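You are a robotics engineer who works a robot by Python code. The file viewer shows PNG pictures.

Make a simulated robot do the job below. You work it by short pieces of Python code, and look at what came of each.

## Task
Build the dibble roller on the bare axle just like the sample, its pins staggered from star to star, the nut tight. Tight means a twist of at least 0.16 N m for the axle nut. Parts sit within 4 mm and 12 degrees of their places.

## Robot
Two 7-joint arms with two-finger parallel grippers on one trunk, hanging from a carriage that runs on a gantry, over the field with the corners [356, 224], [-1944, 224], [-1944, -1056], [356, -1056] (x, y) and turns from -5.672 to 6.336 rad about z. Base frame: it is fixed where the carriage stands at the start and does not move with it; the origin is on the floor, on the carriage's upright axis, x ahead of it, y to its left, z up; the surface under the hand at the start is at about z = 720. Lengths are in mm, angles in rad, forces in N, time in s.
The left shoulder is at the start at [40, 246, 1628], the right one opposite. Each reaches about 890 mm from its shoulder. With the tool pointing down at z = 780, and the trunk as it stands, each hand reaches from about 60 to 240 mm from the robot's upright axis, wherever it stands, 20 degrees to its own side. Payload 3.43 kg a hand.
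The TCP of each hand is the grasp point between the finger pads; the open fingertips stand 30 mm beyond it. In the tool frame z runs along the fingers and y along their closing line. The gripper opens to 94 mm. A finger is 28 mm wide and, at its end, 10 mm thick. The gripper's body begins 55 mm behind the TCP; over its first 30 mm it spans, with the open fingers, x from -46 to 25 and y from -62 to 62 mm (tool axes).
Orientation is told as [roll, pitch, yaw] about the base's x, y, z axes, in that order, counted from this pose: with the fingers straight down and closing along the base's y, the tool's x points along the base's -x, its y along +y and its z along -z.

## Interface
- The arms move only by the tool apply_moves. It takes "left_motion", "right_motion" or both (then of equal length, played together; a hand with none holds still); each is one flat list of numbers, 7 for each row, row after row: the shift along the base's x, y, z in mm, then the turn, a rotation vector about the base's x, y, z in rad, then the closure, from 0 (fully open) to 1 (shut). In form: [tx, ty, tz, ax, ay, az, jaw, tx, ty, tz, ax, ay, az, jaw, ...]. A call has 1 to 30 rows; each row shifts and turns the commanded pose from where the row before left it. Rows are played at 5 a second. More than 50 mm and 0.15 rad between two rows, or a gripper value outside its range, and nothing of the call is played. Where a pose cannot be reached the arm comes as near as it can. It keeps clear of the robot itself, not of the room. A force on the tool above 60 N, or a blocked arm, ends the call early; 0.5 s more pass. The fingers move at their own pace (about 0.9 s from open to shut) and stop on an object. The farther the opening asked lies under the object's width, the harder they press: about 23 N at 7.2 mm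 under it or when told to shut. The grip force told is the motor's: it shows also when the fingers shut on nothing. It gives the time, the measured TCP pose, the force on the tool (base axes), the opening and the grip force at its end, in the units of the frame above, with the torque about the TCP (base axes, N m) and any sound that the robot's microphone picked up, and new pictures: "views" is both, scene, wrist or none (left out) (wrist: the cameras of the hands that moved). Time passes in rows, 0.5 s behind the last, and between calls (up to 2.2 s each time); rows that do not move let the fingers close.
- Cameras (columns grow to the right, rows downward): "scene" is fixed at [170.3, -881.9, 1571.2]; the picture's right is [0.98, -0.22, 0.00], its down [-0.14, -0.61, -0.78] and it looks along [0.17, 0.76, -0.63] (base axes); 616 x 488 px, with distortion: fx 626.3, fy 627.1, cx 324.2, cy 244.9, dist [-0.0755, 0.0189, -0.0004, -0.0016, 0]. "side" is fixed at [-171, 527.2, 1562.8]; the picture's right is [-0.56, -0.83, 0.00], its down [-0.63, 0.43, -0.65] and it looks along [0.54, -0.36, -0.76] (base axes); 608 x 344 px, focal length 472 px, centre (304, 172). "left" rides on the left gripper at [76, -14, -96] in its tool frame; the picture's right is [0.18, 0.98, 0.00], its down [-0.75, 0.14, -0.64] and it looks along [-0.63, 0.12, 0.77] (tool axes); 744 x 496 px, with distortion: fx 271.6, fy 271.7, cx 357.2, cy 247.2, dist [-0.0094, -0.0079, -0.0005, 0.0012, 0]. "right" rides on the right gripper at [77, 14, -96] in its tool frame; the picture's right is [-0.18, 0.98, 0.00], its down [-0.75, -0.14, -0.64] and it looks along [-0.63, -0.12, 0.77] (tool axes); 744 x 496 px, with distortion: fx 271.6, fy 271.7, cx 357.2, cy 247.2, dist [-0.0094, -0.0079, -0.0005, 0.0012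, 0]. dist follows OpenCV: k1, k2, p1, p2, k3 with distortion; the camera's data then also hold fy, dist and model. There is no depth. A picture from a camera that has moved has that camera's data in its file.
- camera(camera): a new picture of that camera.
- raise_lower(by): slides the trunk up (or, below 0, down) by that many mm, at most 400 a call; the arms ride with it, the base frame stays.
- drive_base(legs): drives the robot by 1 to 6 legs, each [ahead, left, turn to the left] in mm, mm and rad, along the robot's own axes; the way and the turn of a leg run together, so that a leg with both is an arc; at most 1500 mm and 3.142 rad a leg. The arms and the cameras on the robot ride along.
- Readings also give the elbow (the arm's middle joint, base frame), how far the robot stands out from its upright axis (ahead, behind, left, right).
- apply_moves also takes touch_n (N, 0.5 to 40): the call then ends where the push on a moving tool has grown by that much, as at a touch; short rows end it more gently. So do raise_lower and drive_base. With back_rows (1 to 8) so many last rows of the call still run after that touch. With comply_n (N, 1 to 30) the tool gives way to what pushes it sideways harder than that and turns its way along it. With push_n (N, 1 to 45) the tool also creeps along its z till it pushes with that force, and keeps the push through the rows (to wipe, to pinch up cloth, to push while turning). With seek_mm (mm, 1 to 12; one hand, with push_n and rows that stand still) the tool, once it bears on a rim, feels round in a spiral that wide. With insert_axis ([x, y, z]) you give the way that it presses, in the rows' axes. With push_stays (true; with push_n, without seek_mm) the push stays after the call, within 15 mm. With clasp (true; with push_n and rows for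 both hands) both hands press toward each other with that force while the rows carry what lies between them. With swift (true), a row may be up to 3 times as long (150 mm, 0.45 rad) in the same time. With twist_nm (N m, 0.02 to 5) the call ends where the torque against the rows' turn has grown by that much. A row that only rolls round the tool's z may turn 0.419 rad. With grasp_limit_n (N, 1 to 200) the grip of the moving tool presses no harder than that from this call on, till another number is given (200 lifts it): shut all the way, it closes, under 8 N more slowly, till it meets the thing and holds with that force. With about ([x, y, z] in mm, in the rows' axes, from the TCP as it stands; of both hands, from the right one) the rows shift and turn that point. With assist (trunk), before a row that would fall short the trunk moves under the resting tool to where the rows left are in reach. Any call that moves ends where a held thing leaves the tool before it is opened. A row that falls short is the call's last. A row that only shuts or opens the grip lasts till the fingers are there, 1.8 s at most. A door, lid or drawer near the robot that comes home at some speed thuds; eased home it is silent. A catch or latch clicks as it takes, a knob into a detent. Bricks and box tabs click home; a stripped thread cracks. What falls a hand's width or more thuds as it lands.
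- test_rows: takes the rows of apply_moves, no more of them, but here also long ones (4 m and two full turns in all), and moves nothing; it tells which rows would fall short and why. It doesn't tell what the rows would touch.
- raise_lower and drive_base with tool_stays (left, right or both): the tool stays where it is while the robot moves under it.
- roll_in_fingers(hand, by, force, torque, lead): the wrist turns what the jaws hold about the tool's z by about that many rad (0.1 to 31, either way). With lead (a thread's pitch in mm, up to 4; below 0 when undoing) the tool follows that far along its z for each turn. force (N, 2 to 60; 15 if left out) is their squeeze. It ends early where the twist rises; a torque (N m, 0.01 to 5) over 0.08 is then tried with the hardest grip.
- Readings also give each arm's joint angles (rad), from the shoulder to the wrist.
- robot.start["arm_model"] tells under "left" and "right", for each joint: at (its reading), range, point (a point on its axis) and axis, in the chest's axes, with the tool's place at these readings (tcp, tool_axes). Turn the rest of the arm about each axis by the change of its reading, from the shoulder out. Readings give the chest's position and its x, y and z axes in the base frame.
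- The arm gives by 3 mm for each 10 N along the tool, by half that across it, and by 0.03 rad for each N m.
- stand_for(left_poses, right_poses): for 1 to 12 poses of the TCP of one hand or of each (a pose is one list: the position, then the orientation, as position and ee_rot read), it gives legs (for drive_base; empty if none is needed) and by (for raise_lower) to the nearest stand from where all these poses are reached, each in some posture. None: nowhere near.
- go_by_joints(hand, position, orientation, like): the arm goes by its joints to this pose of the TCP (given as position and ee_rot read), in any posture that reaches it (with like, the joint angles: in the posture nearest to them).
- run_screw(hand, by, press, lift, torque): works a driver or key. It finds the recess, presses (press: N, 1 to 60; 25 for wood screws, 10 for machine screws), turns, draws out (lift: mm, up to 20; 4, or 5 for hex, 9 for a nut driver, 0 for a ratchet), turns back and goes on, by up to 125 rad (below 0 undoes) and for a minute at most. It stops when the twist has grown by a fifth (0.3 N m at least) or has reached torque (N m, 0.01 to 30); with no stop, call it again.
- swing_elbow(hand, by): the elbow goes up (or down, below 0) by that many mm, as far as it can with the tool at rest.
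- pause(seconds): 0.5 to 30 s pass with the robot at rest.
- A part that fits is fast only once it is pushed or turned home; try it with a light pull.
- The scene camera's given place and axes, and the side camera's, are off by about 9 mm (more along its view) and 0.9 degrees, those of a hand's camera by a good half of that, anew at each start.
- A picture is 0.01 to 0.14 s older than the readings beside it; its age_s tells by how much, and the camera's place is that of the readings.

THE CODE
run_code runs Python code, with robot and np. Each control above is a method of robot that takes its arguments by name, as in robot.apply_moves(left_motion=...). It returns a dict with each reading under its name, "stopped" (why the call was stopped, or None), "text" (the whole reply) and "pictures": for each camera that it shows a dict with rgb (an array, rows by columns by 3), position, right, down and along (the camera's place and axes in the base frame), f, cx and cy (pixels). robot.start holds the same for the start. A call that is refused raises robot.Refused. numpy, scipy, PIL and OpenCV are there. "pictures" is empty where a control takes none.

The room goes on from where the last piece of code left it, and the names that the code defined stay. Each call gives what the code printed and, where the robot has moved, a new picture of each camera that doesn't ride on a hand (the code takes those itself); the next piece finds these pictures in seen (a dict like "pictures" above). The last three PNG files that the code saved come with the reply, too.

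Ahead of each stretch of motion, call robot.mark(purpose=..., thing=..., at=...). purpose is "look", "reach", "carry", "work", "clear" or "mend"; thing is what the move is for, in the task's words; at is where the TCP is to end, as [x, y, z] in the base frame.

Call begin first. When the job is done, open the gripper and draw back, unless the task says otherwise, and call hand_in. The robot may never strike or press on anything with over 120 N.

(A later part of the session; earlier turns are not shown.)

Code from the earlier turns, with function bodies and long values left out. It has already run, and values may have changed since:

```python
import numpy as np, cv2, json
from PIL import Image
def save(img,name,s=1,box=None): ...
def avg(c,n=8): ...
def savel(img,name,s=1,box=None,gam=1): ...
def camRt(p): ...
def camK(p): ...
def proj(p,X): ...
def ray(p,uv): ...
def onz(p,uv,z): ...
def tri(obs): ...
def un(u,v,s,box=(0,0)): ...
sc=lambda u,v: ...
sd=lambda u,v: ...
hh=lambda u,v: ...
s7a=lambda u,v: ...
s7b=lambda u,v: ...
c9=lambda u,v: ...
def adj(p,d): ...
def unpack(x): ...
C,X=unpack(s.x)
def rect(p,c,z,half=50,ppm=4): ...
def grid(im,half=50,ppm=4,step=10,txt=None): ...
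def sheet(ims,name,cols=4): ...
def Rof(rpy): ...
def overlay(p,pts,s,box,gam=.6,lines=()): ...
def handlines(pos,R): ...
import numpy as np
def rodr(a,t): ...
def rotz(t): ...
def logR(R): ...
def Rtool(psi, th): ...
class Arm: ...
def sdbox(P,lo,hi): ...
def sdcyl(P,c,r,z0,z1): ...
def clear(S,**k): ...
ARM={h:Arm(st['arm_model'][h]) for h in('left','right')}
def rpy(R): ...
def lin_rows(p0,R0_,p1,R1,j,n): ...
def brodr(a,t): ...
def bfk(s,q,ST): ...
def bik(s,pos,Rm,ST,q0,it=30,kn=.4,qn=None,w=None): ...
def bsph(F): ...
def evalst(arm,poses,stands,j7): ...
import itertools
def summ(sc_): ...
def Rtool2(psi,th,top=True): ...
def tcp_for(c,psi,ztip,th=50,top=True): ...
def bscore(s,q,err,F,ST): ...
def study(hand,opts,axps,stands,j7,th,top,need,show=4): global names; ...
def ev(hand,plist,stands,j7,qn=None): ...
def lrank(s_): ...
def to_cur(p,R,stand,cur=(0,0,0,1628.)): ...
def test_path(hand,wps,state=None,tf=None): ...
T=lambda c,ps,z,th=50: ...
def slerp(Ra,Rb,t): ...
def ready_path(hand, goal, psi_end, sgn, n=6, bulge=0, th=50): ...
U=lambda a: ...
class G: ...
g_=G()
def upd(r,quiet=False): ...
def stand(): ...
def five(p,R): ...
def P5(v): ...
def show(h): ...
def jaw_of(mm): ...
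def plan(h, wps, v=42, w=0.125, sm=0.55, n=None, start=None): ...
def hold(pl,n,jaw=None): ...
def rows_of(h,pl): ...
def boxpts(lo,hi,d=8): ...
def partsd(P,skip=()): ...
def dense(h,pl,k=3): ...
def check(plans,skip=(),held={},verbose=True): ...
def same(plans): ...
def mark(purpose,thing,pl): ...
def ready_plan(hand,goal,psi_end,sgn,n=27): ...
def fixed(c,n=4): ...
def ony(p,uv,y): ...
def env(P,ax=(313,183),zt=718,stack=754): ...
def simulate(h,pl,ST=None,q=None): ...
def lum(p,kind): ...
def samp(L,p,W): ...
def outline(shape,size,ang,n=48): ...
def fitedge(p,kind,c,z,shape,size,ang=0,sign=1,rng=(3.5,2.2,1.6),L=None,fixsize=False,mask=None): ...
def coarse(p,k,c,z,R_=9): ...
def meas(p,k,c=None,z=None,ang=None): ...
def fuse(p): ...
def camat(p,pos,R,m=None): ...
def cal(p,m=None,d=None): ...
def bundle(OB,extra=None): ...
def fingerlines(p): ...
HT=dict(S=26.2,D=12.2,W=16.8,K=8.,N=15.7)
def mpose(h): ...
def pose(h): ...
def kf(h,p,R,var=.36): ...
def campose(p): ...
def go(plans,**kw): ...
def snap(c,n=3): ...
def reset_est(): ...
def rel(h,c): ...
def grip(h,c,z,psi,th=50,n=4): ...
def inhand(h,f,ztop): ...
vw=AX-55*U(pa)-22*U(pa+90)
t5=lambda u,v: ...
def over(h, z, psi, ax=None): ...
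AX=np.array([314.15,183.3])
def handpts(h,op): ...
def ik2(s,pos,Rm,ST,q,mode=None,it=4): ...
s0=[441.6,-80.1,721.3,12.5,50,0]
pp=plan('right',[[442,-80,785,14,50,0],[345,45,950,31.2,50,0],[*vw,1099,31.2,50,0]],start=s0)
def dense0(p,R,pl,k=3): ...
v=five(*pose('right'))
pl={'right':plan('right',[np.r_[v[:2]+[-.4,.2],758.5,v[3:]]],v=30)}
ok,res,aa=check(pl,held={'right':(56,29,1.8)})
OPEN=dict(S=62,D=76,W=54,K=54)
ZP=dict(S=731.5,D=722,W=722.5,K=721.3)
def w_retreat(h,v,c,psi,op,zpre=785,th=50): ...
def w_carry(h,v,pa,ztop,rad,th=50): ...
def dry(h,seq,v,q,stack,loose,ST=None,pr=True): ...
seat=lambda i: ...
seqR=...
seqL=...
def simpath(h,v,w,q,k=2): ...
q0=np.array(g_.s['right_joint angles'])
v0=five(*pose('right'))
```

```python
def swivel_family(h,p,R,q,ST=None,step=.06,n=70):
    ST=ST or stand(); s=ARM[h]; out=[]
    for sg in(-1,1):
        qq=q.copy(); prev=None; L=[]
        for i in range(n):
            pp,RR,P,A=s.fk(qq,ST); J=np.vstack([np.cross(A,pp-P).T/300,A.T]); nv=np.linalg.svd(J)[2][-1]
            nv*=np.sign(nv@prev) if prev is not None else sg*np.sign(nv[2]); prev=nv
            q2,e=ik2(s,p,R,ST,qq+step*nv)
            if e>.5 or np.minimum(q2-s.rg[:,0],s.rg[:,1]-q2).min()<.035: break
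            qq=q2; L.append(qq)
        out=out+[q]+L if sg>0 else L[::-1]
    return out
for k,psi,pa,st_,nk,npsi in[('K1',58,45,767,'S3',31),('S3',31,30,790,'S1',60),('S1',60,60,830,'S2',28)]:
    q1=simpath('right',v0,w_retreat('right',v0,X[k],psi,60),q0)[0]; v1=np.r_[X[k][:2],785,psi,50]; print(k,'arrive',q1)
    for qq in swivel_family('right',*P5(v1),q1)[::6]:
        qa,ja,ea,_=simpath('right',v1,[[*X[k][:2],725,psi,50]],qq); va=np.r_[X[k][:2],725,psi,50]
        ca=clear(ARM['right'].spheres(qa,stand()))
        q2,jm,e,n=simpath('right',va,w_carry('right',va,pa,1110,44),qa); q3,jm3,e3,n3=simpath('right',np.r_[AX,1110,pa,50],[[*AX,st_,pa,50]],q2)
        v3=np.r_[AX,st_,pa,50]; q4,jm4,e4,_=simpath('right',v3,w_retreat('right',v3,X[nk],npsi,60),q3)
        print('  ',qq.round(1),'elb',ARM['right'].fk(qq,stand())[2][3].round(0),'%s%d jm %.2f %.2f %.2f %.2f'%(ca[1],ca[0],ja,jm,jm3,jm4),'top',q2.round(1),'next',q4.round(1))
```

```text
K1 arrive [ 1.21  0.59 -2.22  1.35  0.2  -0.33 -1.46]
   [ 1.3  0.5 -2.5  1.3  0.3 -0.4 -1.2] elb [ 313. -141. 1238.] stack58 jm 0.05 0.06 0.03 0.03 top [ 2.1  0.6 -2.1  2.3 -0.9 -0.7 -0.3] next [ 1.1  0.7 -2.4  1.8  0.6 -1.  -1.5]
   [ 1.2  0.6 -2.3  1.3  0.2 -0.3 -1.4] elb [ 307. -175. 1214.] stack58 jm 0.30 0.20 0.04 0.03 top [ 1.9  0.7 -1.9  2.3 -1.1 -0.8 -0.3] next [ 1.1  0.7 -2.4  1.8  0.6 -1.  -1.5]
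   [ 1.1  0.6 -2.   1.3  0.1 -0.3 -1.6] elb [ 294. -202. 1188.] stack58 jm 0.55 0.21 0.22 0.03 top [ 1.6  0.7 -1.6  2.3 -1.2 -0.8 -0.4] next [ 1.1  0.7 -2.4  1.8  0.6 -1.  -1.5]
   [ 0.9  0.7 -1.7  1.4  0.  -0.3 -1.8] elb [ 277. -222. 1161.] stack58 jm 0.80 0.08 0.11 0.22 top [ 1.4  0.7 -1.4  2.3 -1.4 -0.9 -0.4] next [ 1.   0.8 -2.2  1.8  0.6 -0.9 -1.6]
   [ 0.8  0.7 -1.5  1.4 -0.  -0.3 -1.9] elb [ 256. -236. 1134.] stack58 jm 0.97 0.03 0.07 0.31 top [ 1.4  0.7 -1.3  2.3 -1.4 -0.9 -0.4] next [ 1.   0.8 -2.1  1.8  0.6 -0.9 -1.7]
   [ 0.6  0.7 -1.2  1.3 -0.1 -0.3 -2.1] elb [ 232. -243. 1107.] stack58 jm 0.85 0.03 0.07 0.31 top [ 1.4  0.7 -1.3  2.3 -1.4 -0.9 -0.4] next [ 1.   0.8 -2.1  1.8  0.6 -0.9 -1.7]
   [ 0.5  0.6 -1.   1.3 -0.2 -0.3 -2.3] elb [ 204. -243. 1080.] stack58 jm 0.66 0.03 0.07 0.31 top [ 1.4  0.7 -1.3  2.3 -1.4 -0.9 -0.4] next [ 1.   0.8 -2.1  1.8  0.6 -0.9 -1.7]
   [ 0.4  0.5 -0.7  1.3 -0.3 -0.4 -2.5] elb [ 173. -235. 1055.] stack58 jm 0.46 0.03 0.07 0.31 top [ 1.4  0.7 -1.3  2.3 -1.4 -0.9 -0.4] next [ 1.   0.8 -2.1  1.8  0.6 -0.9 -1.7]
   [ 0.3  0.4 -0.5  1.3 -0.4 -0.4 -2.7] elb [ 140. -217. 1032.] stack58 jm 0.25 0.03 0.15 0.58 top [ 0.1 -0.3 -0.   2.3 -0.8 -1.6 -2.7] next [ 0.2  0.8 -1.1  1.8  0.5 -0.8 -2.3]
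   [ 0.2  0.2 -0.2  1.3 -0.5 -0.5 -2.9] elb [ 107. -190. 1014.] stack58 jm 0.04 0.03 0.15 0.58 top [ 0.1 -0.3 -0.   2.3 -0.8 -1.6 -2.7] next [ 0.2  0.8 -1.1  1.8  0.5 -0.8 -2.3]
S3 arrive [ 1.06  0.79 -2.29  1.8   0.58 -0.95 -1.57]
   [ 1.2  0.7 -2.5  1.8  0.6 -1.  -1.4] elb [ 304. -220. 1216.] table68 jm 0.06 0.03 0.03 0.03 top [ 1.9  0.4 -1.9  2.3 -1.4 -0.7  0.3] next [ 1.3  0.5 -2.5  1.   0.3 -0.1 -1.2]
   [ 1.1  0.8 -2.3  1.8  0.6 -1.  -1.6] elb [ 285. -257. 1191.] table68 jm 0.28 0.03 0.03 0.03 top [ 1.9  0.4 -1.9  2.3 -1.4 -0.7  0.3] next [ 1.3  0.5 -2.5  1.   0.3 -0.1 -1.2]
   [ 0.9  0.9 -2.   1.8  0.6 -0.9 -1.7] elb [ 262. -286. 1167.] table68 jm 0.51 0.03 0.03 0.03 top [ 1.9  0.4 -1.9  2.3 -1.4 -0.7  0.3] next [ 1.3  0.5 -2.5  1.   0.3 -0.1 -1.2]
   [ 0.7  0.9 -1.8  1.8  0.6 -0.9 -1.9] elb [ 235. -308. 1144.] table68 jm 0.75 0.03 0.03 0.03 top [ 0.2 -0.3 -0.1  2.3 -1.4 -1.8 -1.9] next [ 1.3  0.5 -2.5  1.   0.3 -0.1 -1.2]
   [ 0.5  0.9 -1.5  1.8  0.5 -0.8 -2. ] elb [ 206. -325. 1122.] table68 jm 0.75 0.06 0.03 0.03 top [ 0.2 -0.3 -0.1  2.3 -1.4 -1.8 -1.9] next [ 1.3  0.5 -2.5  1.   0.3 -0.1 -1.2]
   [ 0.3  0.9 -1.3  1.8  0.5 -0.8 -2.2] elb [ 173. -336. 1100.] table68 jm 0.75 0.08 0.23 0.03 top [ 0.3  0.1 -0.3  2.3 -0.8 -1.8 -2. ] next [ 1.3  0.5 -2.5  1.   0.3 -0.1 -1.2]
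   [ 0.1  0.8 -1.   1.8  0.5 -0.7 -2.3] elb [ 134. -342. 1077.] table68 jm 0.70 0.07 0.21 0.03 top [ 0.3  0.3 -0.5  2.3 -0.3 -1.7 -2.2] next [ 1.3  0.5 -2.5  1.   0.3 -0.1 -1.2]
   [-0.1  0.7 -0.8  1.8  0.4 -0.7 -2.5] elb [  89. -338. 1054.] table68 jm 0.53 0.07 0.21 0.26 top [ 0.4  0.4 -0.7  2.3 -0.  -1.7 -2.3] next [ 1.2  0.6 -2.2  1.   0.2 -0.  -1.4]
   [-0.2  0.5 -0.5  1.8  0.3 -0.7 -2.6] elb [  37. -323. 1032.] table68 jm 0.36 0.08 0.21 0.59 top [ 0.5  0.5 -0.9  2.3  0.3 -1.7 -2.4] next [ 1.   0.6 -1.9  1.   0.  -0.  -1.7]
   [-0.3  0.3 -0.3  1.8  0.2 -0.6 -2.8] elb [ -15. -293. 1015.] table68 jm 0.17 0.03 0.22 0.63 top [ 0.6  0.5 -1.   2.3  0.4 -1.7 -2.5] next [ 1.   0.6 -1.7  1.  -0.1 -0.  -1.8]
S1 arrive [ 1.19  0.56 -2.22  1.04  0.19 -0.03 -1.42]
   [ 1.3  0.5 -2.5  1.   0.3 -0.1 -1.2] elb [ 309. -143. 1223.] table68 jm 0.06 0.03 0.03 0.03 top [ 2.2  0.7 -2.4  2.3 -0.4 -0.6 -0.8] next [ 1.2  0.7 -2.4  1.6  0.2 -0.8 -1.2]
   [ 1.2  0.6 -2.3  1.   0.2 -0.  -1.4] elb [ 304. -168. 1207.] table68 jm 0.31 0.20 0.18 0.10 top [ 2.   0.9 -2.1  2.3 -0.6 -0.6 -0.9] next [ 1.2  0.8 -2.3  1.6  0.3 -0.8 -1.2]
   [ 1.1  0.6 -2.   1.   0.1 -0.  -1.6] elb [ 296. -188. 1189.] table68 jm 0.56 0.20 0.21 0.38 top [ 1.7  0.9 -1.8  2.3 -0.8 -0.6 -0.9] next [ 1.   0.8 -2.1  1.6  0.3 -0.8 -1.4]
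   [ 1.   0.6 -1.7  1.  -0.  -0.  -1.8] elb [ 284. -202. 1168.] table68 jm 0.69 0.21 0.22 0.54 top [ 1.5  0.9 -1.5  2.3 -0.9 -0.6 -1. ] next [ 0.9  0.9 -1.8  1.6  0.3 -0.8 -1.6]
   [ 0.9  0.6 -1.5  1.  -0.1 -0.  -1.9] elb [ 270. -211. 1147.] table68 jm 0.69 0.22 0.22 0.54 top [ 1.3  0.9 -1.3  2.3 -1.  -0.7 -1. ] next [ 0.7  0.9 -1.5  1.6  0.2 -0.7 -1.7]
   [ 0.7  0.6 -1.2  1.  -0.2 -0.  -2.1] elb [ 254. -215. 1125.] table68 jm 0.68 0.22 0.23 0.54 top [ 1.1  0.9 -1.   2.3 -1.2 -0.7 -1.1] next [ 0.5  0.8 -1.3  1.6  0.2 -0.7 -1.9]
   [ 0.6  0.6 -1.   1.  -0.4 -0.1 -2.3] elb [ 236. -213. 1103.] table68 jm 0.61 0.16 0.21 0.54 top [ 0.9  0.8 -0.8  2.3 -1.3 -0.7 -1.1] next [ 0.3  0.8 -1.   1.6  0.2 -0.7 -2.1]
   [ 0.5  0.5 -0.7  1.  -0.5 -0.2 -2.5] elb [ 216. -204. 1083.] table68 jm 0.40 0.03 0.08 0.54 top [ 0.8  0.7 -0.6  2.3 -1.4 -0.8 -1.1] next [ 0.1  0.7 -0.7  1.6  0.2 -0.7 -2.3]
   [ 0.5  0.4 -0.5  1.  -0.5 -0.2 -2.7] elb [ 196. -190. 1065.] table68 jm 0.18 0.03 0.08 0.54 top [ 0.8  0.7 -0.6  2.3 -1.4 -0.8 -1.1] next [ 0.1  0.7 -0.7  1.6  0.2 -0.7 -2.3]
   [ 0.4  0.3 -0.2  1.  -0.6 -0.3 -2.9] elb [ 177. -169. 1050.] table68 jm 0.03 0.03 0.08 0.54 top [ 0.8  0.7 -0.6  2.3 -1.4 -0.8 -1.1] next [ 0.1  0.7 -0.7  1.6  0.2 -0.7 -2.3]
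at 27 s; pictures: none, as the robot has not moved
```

```python
for seqR in([('K1',70,70,767),('S3',91,90,seat(0)),('S1',59.5,60,seat(1)),('S2',88,90,seat(2)),('S6',43.7,60,seat(3)),('S4',13.5,90,seat(4)),('S7',-33.5,60,seat(5)),('S5',-17,30,seat(6))],
 [('K1',70,70,767),('S3',91,90,seat(0)),('S1',59.5,60,seat(1)),('S2',88,90,seat(2)),('S5',-17,120,seat(3)),('S4',13.5,90,seat(4)),('S7',-33.5,60,seat(5)),('S6',-16,90,seat(6))]):
    dry('right',seqR,v0,q0,755,g_.loose); print()
```

```text
K1 ['axle56 jm0.21 e0', 'stack62 jm0.26 e0', 'axle49 jm0.24 e0', 'axle48 jm0.19 e0'] pick [ 1.1  0.5 -2.3  1.   0.3 -0.  -1.5] seat [ 1.2  0.6 -2.4  1.6  0.4 -0.4 -1.7] [ 302. -182. 1204.]
S3 ['axle57 jm0.03 e0', 'white73 jm0.04 e0', 'white81 jm0.03 e0', 'axle48 jm0.10 e0'] pick [ 1.2  0.8 -2.5  1.3  0.5  0.2 -1.9] seat [ 1.3  0.6 -2.4  1.5  0.3 -0.  -1.8] [ 313. -182. 1233.]
S1 ['axle56 jm0.06 e0', 'table75 jm0.30 e0', 'axle65 jm0.20 e0', 'axle48 jm0.17 e0'] pick [ 1.   0.4 -2.2  0.8  0.3  0.1 -1.3] seat [ 1.3  0.6 -2.4  1.8  0.3 -0.7 -1.5] [ 316. -187. 1244.]
S2 ['axle57 jm0.03 e0', 'table75 jm0.05 e0', 'white85 jm0.03 e0', 'axle48 jm0.06 e0'] pick [ 1.1  0.7 -2.4  1.   0.5  0.4 -1.7] seat [ 1.6  0.7 -2.5  1.8  0.2 -0.1 -1.7] [ 325. -206. 1303.]
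S6 ['axle57 jm0.03 e0', 'white74 jm0.26 e0', 'white77 jm0.15 e0', 'axle48 jm0.16 e0'] pick [ 1.   0.6 -2.3  0.6  0.4  0.1 -1.2] seat [ 1.6  0.7 -2.4  2.   0.1 -0.7 -1.4] [ 325. -208. 1310.]
S4 ['axle56 jm0.03 e0', 'table75 jm0.06 e0', 'table85 jm0.18 e0', 'axle48 jm0.39 e0'] pick [ 0.1  0.7 -1.5  1.7  1.3 -0.8 -2.4] seat [ 0.9  1.  -1.3  2.  -0.5 -0.2 -2. ] [ 273. -313. 1212.]
S7 ['axle57 jm0.37 e0', 'table75 jm0.79 e0', 'table85 jm0.22 e0', 'axle49 jm0.23 e0'] pick [ 0.6  0.6 -1.1  0.8  0.  -1.  -1.2] seat [ 0.9  0.9 -1.2  2.2 -0.6 -0.8 -1.6] [ 270. -303. 1196.]
S5 ['axle58 jm0.03 e3', 'table75 jm0.06 e0', 'table85 jm0.03 e0', 'axle62 jm0.24 e0'] pick [-0.4  0.4 -0.7  1.7  1.3 -0.7 -2.6] seat [ 0.9  0.6 -1.5  2.2  1.2 -1.6 -2.8] [ 273. -201. 1150.]

K1 ['axle56 jm0.21 e0', 'stack62 jm0.26 e0', 'axle49 jm0.24 e0', 'axle48 jm0.19 e0'] pick [ 1.1  0.5 -2.3  1.   0.3 -0.  -1.5] seat [ 1.2  0.6 -2.4  1.6  0.4 -0.4 -1.7] [ 302. -182. 1204.]
S3 ['axle57 jm0.03 e0', 'white73 jm0.04 e0', 'white81 jm0.03 e0', 'axle48 jm0.10 e0'] pick [ 1.2  0.8 -2.5  1.3  0.5  0.2 -1.9] seat [ 1.3  0.6 -2.4  1.5  0.3 -0.  -1.8] [ 313. -182. 1233.]
S1 ['axle56 jm0.06 e0', 'table75 jm0.30 e0', 'axle65 jm0.20 e0', 'axle48 jm0.17 e0'] pick [ 1.   0.4 -2.2  0.8  0.3  0.1 -1.3] seat [ 1.3  0.6 -2.4  1.8  0.3 -0.7 -1.5] [ 316. -187. 1244.]
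S2 ['axle57 jm0.03 e0', 'table75 jm0.05 e0', 'white85 jm0.03 e0', 'axle48 jm0.06 e0'] pick [ 1.1  0.7 -2.4  1.   0.5  0.4 -1.7] seat [ 1.6  0.7 -2.5  1.8  0.2 -0.1 -1.7] [ 325. -206. 1303.]
S5 ['axle57 jm0.03 e0', 'table75 jm0.06 e0', 'table83 jm0.06 e0', 'axle48 jm0.12 e0'] pick [-0.4  0.4 -0.7  1.7  1.3 -0.7 -2.6] seat [ 0.8  0.7 -0.9  1.5 -1.1  0.2 -2.7] [ 264. -244. 1148.]
S4 ['axle57 jm0.13 e0', 'table75 jm0.16 e0', 'table85 jm0.21 e0', 'axle48 jm0.31 e0'] pick [-0.3  0.5 -0.8  1.8  1.  -0.6 -2.7] seat [ 0.5  0.8 -0.7  1.9 -0.8 -0.3 -2.2] [ 227. -306. 1132.]
S7 ['axle57 jm0.38 e0', 'table75 jm0.74 e0', 'table85 jm0.05 e0', 'axle49 jm0.10 e0'] pick [ 0.5  0.4 -0.7  0.8  0.4 -1.  -1.8] seat [ 0.4  0.8 -0.7  2.2 -0.8 -0.9 -1.8] [ 211. -295. 1108.]
S6 ['axle58 jm0.18 e0', 'table75 jm0.57 e0', 'stack83 jm0.32 e0', 'axle62 jm0.36 e0'] pick [ 0.6  0.3 -0.9  0.6  0.3 -0.8 -1.9] seat [ 0.7  0.9 -0.7  2.1 -1.  -0.2 -1.9] [ 256. -304. 1171.]
at 27 s; pictures: none, as the robot has not moved
```

```python
opt={'S1':[(59.5,60)],'S2':[(88,90)],'S3':[(91,90)],'S4':[(13.5,90),(73.5,60)],'S5':[(-17,120)],'S6':[(43.7,60),(-16,90)],'S7':[(-33.5,60)]}
def mk(order): 
    out=[('K1',65,65,767)]
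    for i,k in enumerate(order):
        o=[x for x in opt[k] if (x[1]==90)==(i%2==0)][0]; out.append((k,*o,seat(i)))
    return out
for order in(['S4','S1','S3','S5','S2','S7','S6'],['S4','S5','S3','S1','S2','S7','S6'],['S6','S1','S4','S5','S3','S7','S2']):
    dry('right',mk(order),v0,q0,755,g_.loose); print()
```

```text
K1 ['axle56 jm0.22 e0', 'stack55 jm0.29 e0', 'axle43 jm0.22 e0', 'axle48 jm0.21 e0'] pick [ 1.1  0.5 -2.3  1.   0.3 -0.1 -1.5] seat [ 1.2  0.6 -2.4  1.6  0.4 -0.5 -1.6] [ 300. -181. 1198.]
S4 ['axle57 jm0.03 e0', 'table75 jm0.06 e0', 'table85 jm0.18 e0', 'axle48 jm0.39 e0'] pick [ 0.1  0.7 -1.5  1.7  1.3 -0.8 -2.4] seat [ 0.7  0.8 -1.5  1.5 -0.3 -0.  -2.3] [ 249. -270. 1138.]
S1 ['axle56 jm0.72 e0', 'table75 jm0.74 e0', 'axle65 jm0.22 e0', 'axle48 jm0.23 e0'] pick [ 0.8  0.5 -1.3  0.8 -0.1  0.1 -2.1] seat [ 0.6  0.8 -1.4  1.8  0.  -0.6 -2.1] [ 233. -287. 1127.]
S3 ['axle57 jm0.51 e0', 'white74 jm0.63 e0', 'white81 jm0.38 e0', 'axle48 jm0.39 e0'] pick [ 0.7  0.9 -1.5  1.4 -0.1  0.3 -2.4] seat [ 0.9  0.9 -1.5  1.8 -0.3 -0.1 -2.1] [ 268. -295. 1185.]
S5 ['axle57 jm0.03 e0', 'table75 jm0.06 e0', 'table83 jm0.06 e0', 'axle48 jm0.12 e0'] pick [-0.4  0.4 -0.7  1.7  1.3 -0.7 -2.6] seat [ 0.8  0.7 -0.9  1.5 -1.1  0.2 -2.7] [ 264. -244. 1148.]
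S2 ['axle57 jm0.26 e0', 'table75 jm0.20 e0', 'white84 jm0.22 e0', 'axle48 jm0.30 e0'] pick [ 0.5  0.7 -0.9  0.9 -0.7  0.3 -2.8] seat [ 0.5  0.8 -0.7  1.9 -0.9 -0.3 -2.2] [ 225. -305. 1129.]
S7 ['axle57 jm0.38 e0', 'table75 jm0.73 e0', 'table85 jm0.04 e0', 'axle49 jm0.09 e0'] pick [ 0.5  0.4 -0.7  0.8  0.5 -0.9 -1.9] seat [ 0.4  0.8 -0.7  2.2 -0.8 -0.9 -1.8] [ 208. -294. 1104.]
S6 ['axle58 jm0.19 e0', 'table75 jm0.57 e0', 'stack82 jm0.31 e0', 'axle62 jm0.34 e0'] pick [ 0.6  0.3 -0.8  0.6  0.3 -0.8 -1.9] seat [ 0.7  0.9 -0.7  2.  -1.  -0.2 -1.9] [ 255. -303. 1168.]

K1 ['axle56 jm0.22 e0', 'stack55 jm0.29 e0', 'axle43 jm0.22 e0', 'axle48 jm0.21 e0'] pick [ 1.1  0.5 -2.3  1.   0.3 -0.1 -1.5] seat [ 1.2  0.6 -2.4  1.6  0.4 -0.5 -1.6] [ 300. -181. 1198.]
S4 ['axle57 jm0.03 e0', 'table75 jm0.06 e0', 'table85 jm0.18 e0', 'axle48 jm0.39 e0'] pick [ 0.1  0.7 -1.5  1.7  1.3 -0.8 -2.4] seat [ 0.7  0.8 -1.5  1.5 -0.3 -0.  -2.3] [ 249. -270. 1138.]
S5 ['axle57 jm0.03 e0', 'table75 jm0.06 e0', 'table83 jm0.06 e0', 'axle48 jm0.12 e0'] pick [-0.4  0.4 -0.7  1.7  1.3 -0.7 -2.6] seat [ 0.7  0.6 -1.   1.2 -1.   0.2 -2.8] [ 252. -219. 1124.]
S3 ['axle57 jm0.16 e0', 'white67 jm0.28 e0', 'white74 jm0.28 e0', 'axle48 jm0.31 e0'] pick [ 0.3  0.8 -0.8  1.3 -0.6  0.2 -2.7] seat [ 0.4  0.8 -0.8  1.7 -0.7 -0.2 -2.4] [ 205. -298. 1104.]
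S1 ['axle56 jm0.55 e0', 'table75 jm0.47 e0', 'axle65 jm0.03 e0', 'axle48 jm0.08 e0'] pick [ 0.6  0.4 -0.8  0.7 -0.4  0.  -2.5] seat [ 0.3  0.7 -0.8  2.  -0.4 -0.8 -2.2] [ 173. -308. 1082.]
S2 ['axle57 jm0.34 e0', 'table75 jm0.24 e0', 'table85 jm0.26 e0', 'axle48 jm0.34 e0'] pick [ 0.5  0.7 -0.9  0.9 -0.7  0.4 -2.8] seat [ 0.5  0.9 -0.8  1.9 -0.8 -0.2 -2.2] [ 231. -308. 1138.]
S7 ['axle57 jm0.38 e0', 'table75 jm0.75 e0', 'table85 jm0.07 e0', 'axle49 jm0.12 e0'] pick [ 0.5  0.4 -0.8  0.8  0.4 -1.  -1.8] seat [ 0.5  0.8 -0.7  2.2 -0.8 -0.9 -1.7] [ 216. -297. 1114.]
S6 ['axle58 jm0.18 e0', 'table75 jm0.57 e0', 'stack84 jm0.34 e0', 'axle62 jm0.38 e0'] pick [ 0.6  0.3 -0.9  0.6  0.3 -0.8 -1.8] seat [ 0.7  0.9 -0.8  2.1 -1.  -0.2 -1.9] [ 258. -306. 1176.]

K1 ['axle56 jm0.22 e0', 'stack55 jm0.29 e0', 'axle43 jm0.22 e0', 'axle48 jm0.21 e0'] pick [ 1.1  0.5 -2.3  1.   0.3 -0.1 -1.5] seat [ 1.2  0.6 -2.4  1.6  0.4 -0.5 -1.6] [ 300. -181. 1198.]
S6 ['axle57 jm0.16 e0', 'table75 jm0.58 e0', 'table85 jm0.37 e0', 'axle48 jm0.37 e0'] pick [ 0.9  0.4 -1.6  0.6 -0.3 -0.8 -0.9] seat [ 1.1  0.7 -2.1  1.5  0.1  0.  -2. ] [ 299. -222. 1204.]
S1 ['axle56 jm0.40 e0', 'table75 jm0.60 e0', 'axle65 jm0.20 e0', 'axle48 jm0.21 e0'] pick [ 1.   0.5 -2.   0.8  0.1  0.1 -1.6] seat [ 1.1  0.7 -2.1  1.8  0.2 -0.6 -1.7] [ 297. -232. 1204.]
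S4 ['axle56 jm0.03 e0', 'table75 jm0.06 e0', 'table85 jm0.18 e0', 'axle48 jm0.39 e0'] pick [ 0.1  0.7 -1.5  1.7  1.3 -0.8 -2.4] seat [ 0.8  0.9 -1.4  1.8 -0.4 -0.1 -2.2] [ 262. -297. 1176.]
S5 ['axle57 jm0.03 e0', 'table75 jm0.06 e0', 'table83 jm0.06 e0', 'axle48 jm0.12 e0'] pick [-0.4  0.4 -0.7  1.7  1.3 -0.7 -2.6] seat [ 0.8  0.7 -0.9  1.5 -1.1  0.2 -2.7] [ 264. -244. 1148.]
S3 ['axle57 jm0.31 e0', 'white67 jm0.28 e0', 'white74 jm0.29 e0', 'axle48 jm0.31 e0'] pick [ 0.3  0.8 -0.8  1.3 -0.6  0.2 -2.7] seat [ 0.5  0.8 -0.7  1.9 -0.8 -0.3 -2.2] [ 227. -306. 1132.]
S7 ['axle57 jm0.38 e0', 'table75 jm0.74 e0', 'table85 jm0.06 e0', 'axle49 jm0.10 e0'] pick [ 0.5  0.4 -0.7  0.8  0.4 -1.  -1.8] seat [ 0.4  0.8 -0.7  2.2 -0.8 -0.9 -1.8] [ 211. -296. 1108.]
S2 ['axle57 jm0.19 e0', 'table75 jm0.21 e0', 'white84 jm0.23 e0', 'axle62 jm0.31 e0'] pick [ 0.5  0.7 -0.9  0.9 -0.7  0.3 -2.8] seat [ 0.7  0.9 -0.7  2.  -1.  -0.2 -1.9] [ 252. -300. 1160.]
at 27 s; pictures: none, as the robot has not moved
```

```python
def release_plan(h,dz,op,wps,nh=3,**kw):
    v=five(*pose(h)); v[2]+=dz; p,R=P5(v); j=jaw_of(op)
    return [(p,R,g_.jaw[h])]*(abs(dz)>.5)+[(p,R,j)]*nh+plan(h,wps(v),start=np.r_[v,op],**kw)
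def to_pre(h,k,psi,zp=None):
    zp=zp or ZP[k[0]]+30
    def f(v):
        w=w_retreat(h,v,X[k],psi,OPEN[k[0]],zpre=790); return w+[[*X[k][:2],zp,psi,50,OPEN[k[0]]]]
    return f
pl={'right':release_plan('right',-2,72,to_pre('right','K1',65))}
print([five(p,R).round(0).tolist() for p,R,j in pl['right']])
g_.stack=755
ok,res,aa=check(pl,skip=['K1'])
```

```text
[[314.0, 183.0, 757.0, 31.0, 50.0], [314.0, 183.0, 757.0, 31.0, 50.0], [314.0, 183.0, 757.0, 31.0, 50.0], [314.0, 183.0, 757.0, 31.0, 50.0], [300.0, 175.0, 767.0, 31.0, 50.0], [282.0, 156.0, 784.0, 31.0, 50.0], [288.0, 129.0, 794.0, 34.0, 50.0], [307.0, 100.0, 800.0, 38.0, 50.0], [328.0, 86.0, 803.0, 42.0, 50.0], [354.0, 102.0, 801.0, 47.0, 50.0], [381.0, 128.0, 798.0, 53.0, 50.0], [408.0, 153.0, 794.0, 58.0, 50.0], [432.0, 176.0, 786.0, 63.0, 50.0], [442.0, 185.0, 762.0, 65.0, 50.0], [443.0, 186.0, 751.0, 65.0, 50.0]]
right 15 rows; near: {'body-axle': (11, 0), 'fing-axle': (-11, 0), 'fing-stack': (2, 0), 'fing-table': (31, 14), 'fing-parts': (15, 14)} q_end [ 1.15  0.53 -2.27  1.17  0.27 -0.15 -1.5 ]
arm-arm 114 | every row is in reach
at 27 s; pictures: scene, side
```

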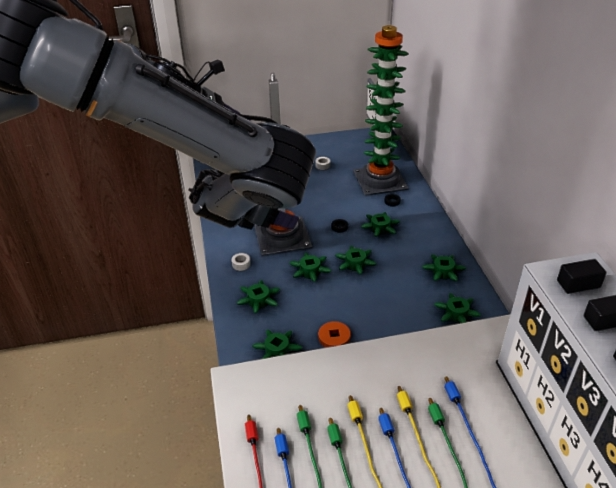

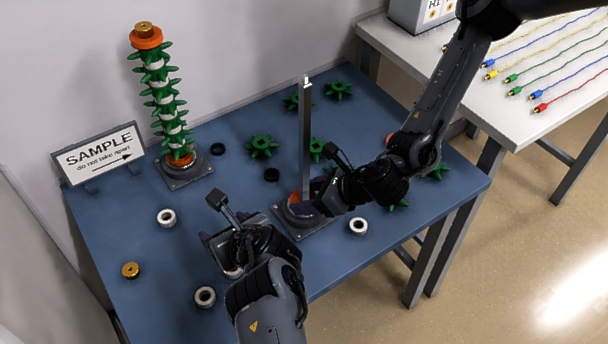

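```python
def w_retreat(h,v,c,psi,op,zpre=785,th=50):
    pa=v[3]; z=v[2]; c=np.array(c[:2]); side=np.sign((c-AX)@U(pa+90)); fw=(c-AX)@U(pa); lat=abs((c-AX)@U(pa+90))
    w=[[*(AX-62*U(pa)),z+30,pa,v[4]]]
    if fw>-60: w.append([*(AX-50*U(pa)+side*min(95,lat)*U(pa+90)),max(zpre+5,z+20-.25*max(0,z-zpre)),pa+(psi-pa)*.3,th])
    w.append([*c,zpre,psi,th,op]); return w
pl={'right':release_plan('right',-2,72,to_pre('right','K1',65))}
ok,res,aa=check(pl,skip=['K1'],held={'right':(56,0,-100)})
if ok and res['right']['fing-axle'][0]>10:
    mark('reach','first black ring',pl['right']); go(pl); b=snap('right'); savel(b['rgb'],'a.png',3,(120,0,620,330),.6)
    savel(grid(rect(b,X['K1'],728,30,12),30,12,5),'b.png',1,None,.5)
```

```text
right 14 rows; near: {'body-axle': (11, 0), 'fing-axle': (5, 9), 'fing-stack': (2, 0), 'fing-table': (31, 13), 'fing-parts': (14, 13), 'held-axle': (-5, 4)} q_end [ 1.14  0.53 -2.26  1.17  0.27 -0.15 -1.5 ]
arm-arm 114 | every row is in reach
at 27 s; pictures: scene, side
```

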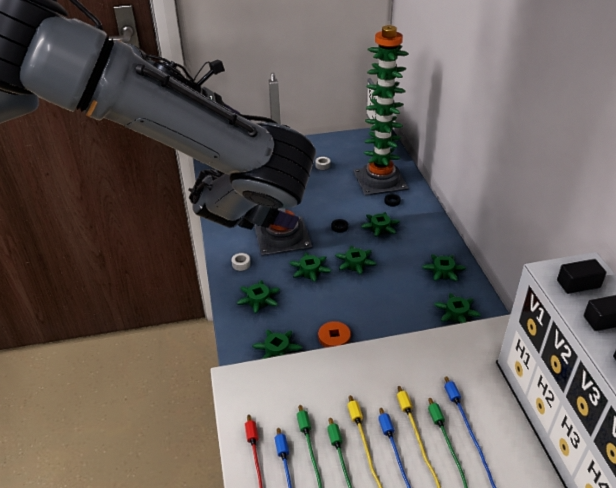

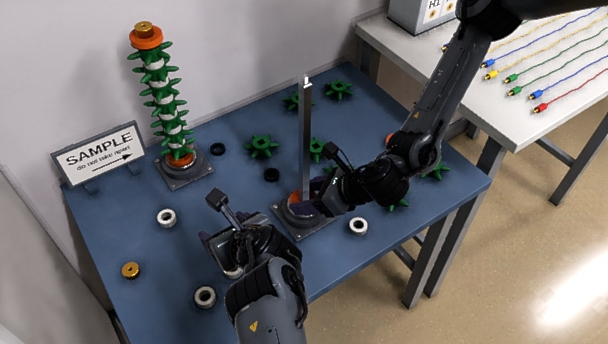

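```python
def w_retreat(h,v,c,psi,op,zpre=785,th=50):
    pa=v[3]; z=v[2]; c=np.array(c[:2]); side=np.sign((c-AX)@U(pa+90)); fw=(c-AX)@U(pa); lat=abs((c-AX)@U(pa+90))
    w=[[*(AX-62*U(pa)),z+30,pa,v[4]]]
    if fw>-60: w.append([*(AX-45*U(pa)+side*115*U(pa+90)),max(zpre+5,z+20-.25*max(0,z-zpre)),pa+(psi-pa)*.4,th,op])
    w.append([*c,zpre,psi,th,op]); return w
pl={'right':release_plan('right',-2,72,to_pre('right','K1',65))}
ok,res,aa=check(pl,skip=['K1'],held={'right':(56,0,-1000)})
if ok and res['right']['fing-axle'][0]>13:
    mark('reach','first black ring',pl['right']); go(pl); b=snap('right'); savel(b['rgb'],'a.png',3,(120,0,620,330),.6)
    savel(grid(rect(b,X['K1'],728,30,12),30,12,5),'b.png',1,None,.5)
```

```text
right 15 rows; near: {'body-axle': (11, 0), 'fing-axle': (17, 1), 'fing-stack': (2, 0), 'fing-table': (31, 14), 'fing-parts': (14, 14)} q_end [ 1.16  0.51 -2.31  1.17  0.29 -0.15 -1.47]
arm-arm 114 | every row is in reach
t 30.5 stopped: None ["right joints allow a turn about the tool's z of: [6.283, -1.571]"]
right tip [442.5 186.3 751.7  65.1  50.1] F [0.3, -0.2, -0.2] T [-0.02, 0.0, 0.01] open 53.9 0.0 q [ 1.03  0.59 -2.02  1.18  0.17 -0.12 -1.68] chest z 1334.5
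   reading-target [-0.3 -0.1  1.5] [ 0.25 -0.32  0.3 ] reading-chain [ 0.5 -0.7  1.7]
at 31 s; pictures: scene, side, a.png, b.png
```

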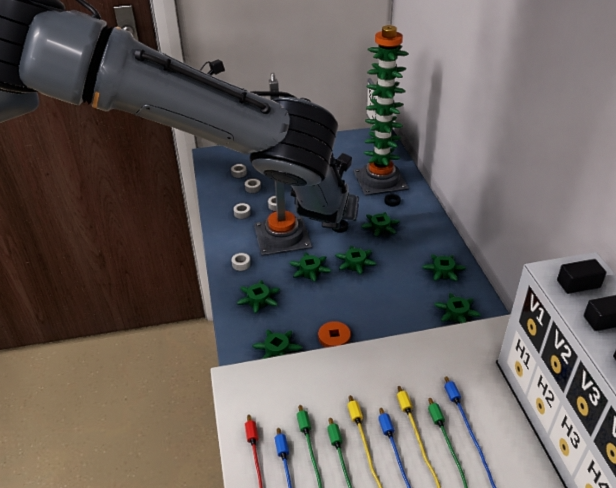

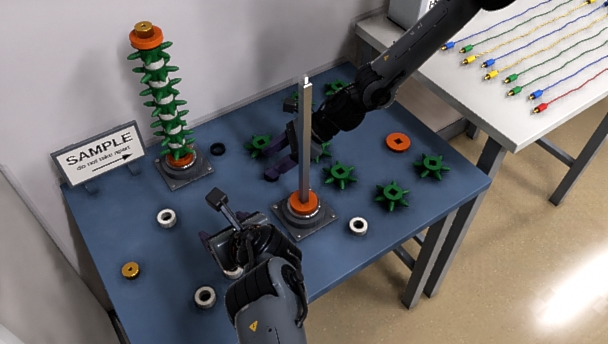

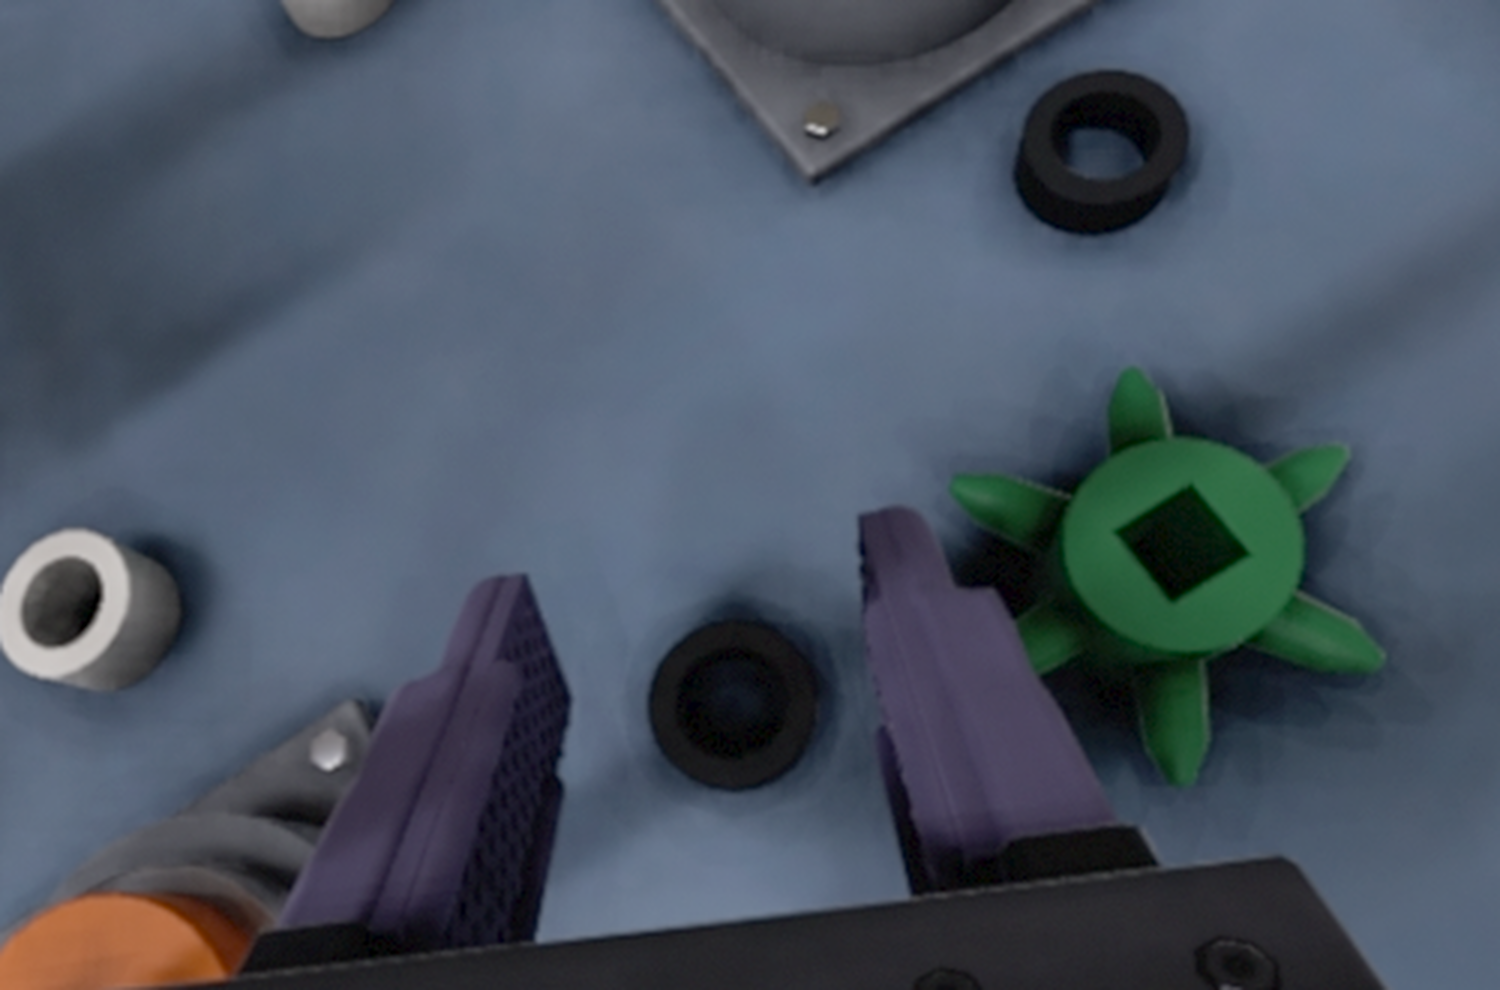

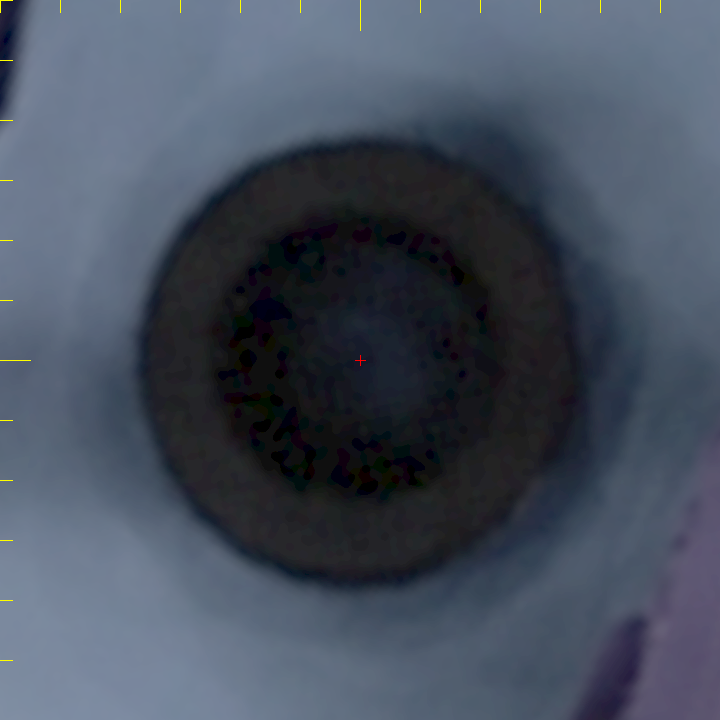

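```python
def measK(p,c,z):
    f=fitedge(p,'K',c,z,'c',23.6,sign=1,rng=(2.5,1.8,1.5),L=cv2.GaussianBlur(p['rgb'][...,0].astype(np.float32),(0,0),.7)); 
    f2=fitedge(p,'K',c,z-1,'c',36.5,sign=1,rng=(3,2,1.6),L=p['rgb'][...,2].astype(np.float32))
    print('K inner',f['c'],round(f['size'],1),f['n'],'outer',f2['c'],round(f2['size'],1),f2['n']); f['ang']=0; return f
f=measK(b,X['K1'],728)
for k in('S1','W3'):
    ff=meas(b,k); print(k,ff['c']-X[k][:2],ff['size'],ff['ang'])
def pick(h,k,c,psi,zp,name,th=50,**kw):
    v=five(*pose(h)); c=np.array(c[:2])-.5*U(psi)
    pp=plan(h,[[*c,zp+9,psi,th],[*c,zp,psi,th]],v=22,sm=0); pp=pp+hold(pp,3,1.)
    ok,res,aa=check({h:pp},skip=[k],held={h:(36,0,-1000)})
    assert ok
    mark('reach',name,pp); go({h:pp},**kw); return snap(h)
b=pick('right','K1',f['c'],65,721.3,'first black ring')
savel(b['rgb'],'a.png',6,(270,150,450,300),.5)
f=measK(b,f['c'],728); print(rel('right',f['c']))
```

```text
K inner [442.35 186.53] 24.7 43 outer [442.75 186.24] 38.2 34
S1 [-0.91 -0.24] 16.951312292369657 -0.37393760575671625
W3 [ 0.81 -0.93] 23.020860428828183 3.069871710906452e-14
right 6 rows; near: {'body-stack': (17, 5), 'body-table': (33, 2), 'fing-stack': (27, 2), 'fing-table': (1, 2), 'body-parts': (9, 2), 'fing-parts': (8, 2)} q_end [ 0.96  0.51 -2.02  1.03  0.2  -0.06 -1.67]
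arm-arm 183 | every row is in reach
t 32.6 stopped: None ["right joints allow a turn about the tool's z of: [6.283, -1.745]"]
right tip [442.3 186.  721.4  65.   50. ] F [-0.3, 0.1, -0.6] T [0.02, 0.01, 0.01] open 35.8 23.5 q [ 0.96  0.52 -2.02  1.03  0.2  -0.06 -1.67] chest z 1334.5
   reading-target [ 0.8 -0.2  0.6] [-0.14 -0.22 -0.01] reading-chain [ 1.3 -0.9  1.3]
K inner [442.67 187.06] 24.8 28 outer [442.52 187.64] 37.7 23
[0.98 0.08]
at 33 s; pictures: scene, side, a.png
```

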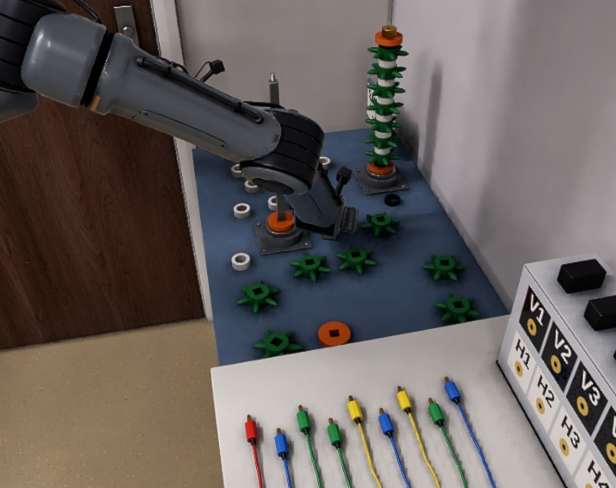

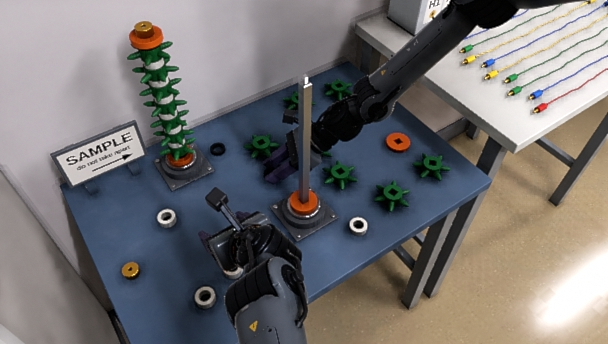

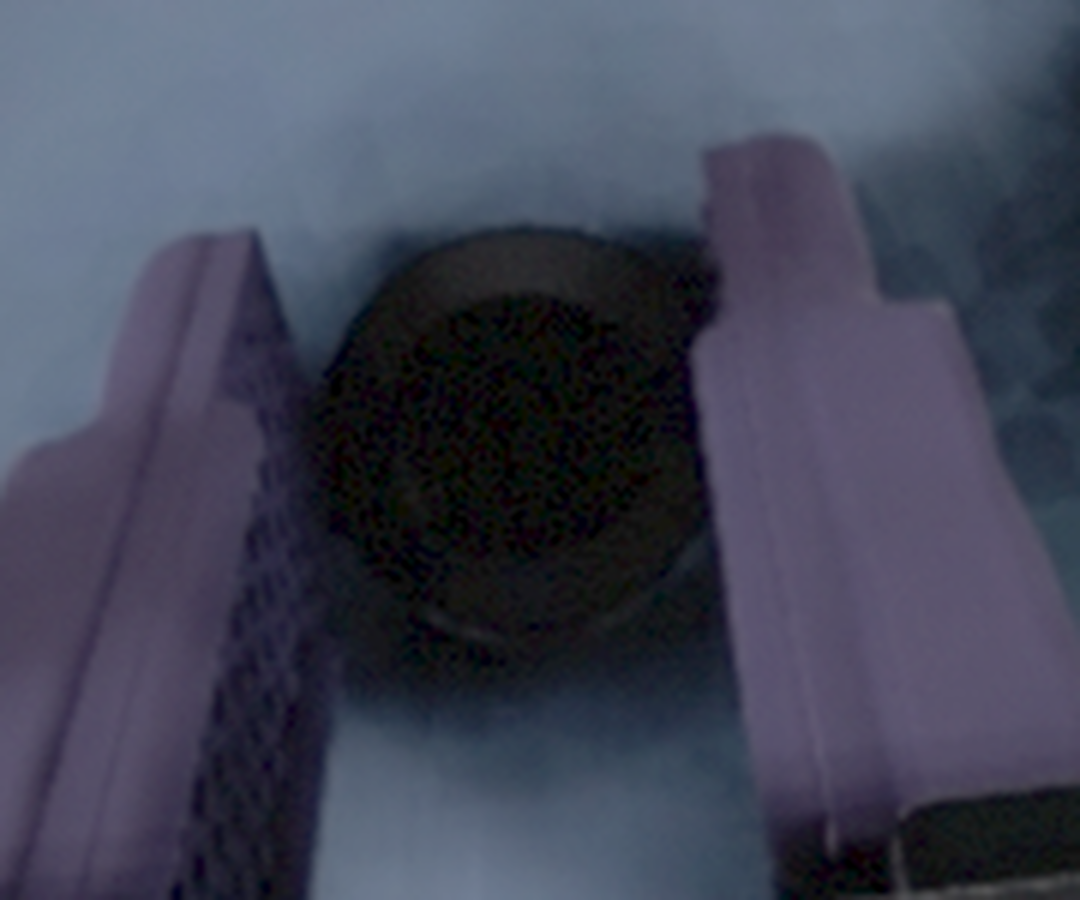

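```python
def carry_plan(h,k,pa,gap=5):
    v=five(*pose(h)); H=g_.held[h]; dz=HT[k[0]]-H['top']; rad=dict(S=44,D=29,W=19,K=19)[k[0]]
    o=over(h,1095.3+gap+dz,pa); w=w_carry(h,v,pa,o[2],rad); w[-1]=o
    return plan(h,w),(g_.s[h+'_opening'],rad,dz)
def look_top(h,name='a.png'):
    b=snap(h); pos,R=pose(h); H=g_.held[h]; c=pos+R@H['c']; 
    box=(290,160,430,290) if h=='right' else (280,160,420,290)
    Image.fromarray(overlay(b,[[*AX,1095.3],c],8,box,.6)).save(name); print('part middle',c.round(2),'tip',five(pos,R)); return b,c
f['c']=np.array([442.6,186.9]); inhand('right',f,728); g_.loose.remove('K1'); g_.stack=767
pp,hd=carry_plan('right','K1',65)
ok,res,aa=check({'right':pp},held={'right':hd})
if ok and res['right']['held-axle'][0]>=3:
    mark('carry','first black ring',pp); go({'right':pp}); b,c=look_top('right')
```

```text
in hand {'c': array([-8.42, -0.06, 26.37]), 'up': array([ 0.77,  0.  , -0.64]), 'da': np.float64(-65.02783054510932), 'top': np.float64(6.612074335353441)}
right 12 rows; near: {'body-axle': (-2, 7), 'body-stack': (13, 0), 'fing-axle': (3, 10), 'fing-table': (8, 0), 'body-parts': (15, 0), 'fing-parts': (17, 0), 'held-parts': (27, 0), 'held-axle': (2, 10)} q_end [ 1.69  0.98 -1.81  2.29 -0.67 -0.54 -1.11]
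arm-arm 160 | every row is in reach
at 33 s; pictures: scene, side
```

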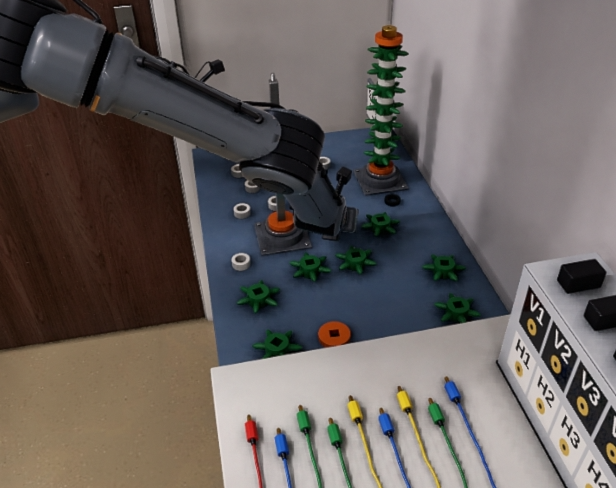

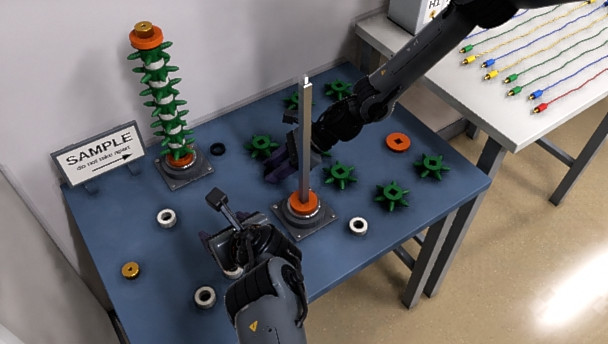

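```python
def w_carry(h,v,pa,ztop,rad,th=50):
    c=v[:2]; d=c-AX; az=np.degrees(np.arctan2(d@U(pa+90),d@U(pa))); side=np.sign(az) if abs(az)<150 else (-1 if h=='right' else 1); az=side*np.clip(abs(az),70,105)
    a=AX+105*U(pa+az); mid=.4*c+.6*a
    if np.hypot(*(mid-AX))<112: mid=AX+(mid-AX)/np.hypot(*(mid-AX))*112
    return [[*c,v[2]+62,v[3]+(pa-v[3])*.08,th],[*mid,930,pa+(v[3]-pa)*.2,th],[*a,ztop+2,pa,th],[*(AX*.55+a*.45),ztop+12,pa,th],[*AX,ztop,pa,th]]
pp,hd=carry_plan('right','K1',65)
ok,res,aa=check({'right':pp},held={'right':hd})
if ok and res['right']['held-axle'][0]>=3 and res['right']['body-axle'][0]>18:
    mark('carry','first black ring',pp); go({'right':pp}); b,c=look_top('right')
```

```text
right 13 rows; near: {'body-axle': (29, 7), 'body-stack': (13, 0), 'fing-axle': (6, 12), 'fing-table': (8, 0), 'body-parts': (15, 0), 'fing-parts': (17, 0), 'held-parts': (27, 0), 'held-axle': (5, 12)} q_end [ 1.71  0.98 -1.82  2.29 -0.66 -0.54 -1.11]
arm-arm 176 | every row is in reach
t 35.6 stopped: None ["right joints allow a turn about the tool's z of: [4.189, -1.92]"]
right tip [ 313.8  183.2 1101.8   65.    50. ] F [0.8, 0.3, -0.5] T [-0.01, 0.0, 0.0] open 35.8 23.3 q [ 1.74  0.96 -1.85  2.29 -0.66 -0.53 -1.09] chest z 1330.4
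   reading-target [-0.4  1.9  0.2] [-0.14 -0.22 -0.01] reading-chain [0.3 1.3 1. ]
part middle [ 314.14  184.26 1108.29] tip [ 313.87  183.5  1101.68   65.02   49.99]
at 36 s; pictures: scene, side, a.png
```

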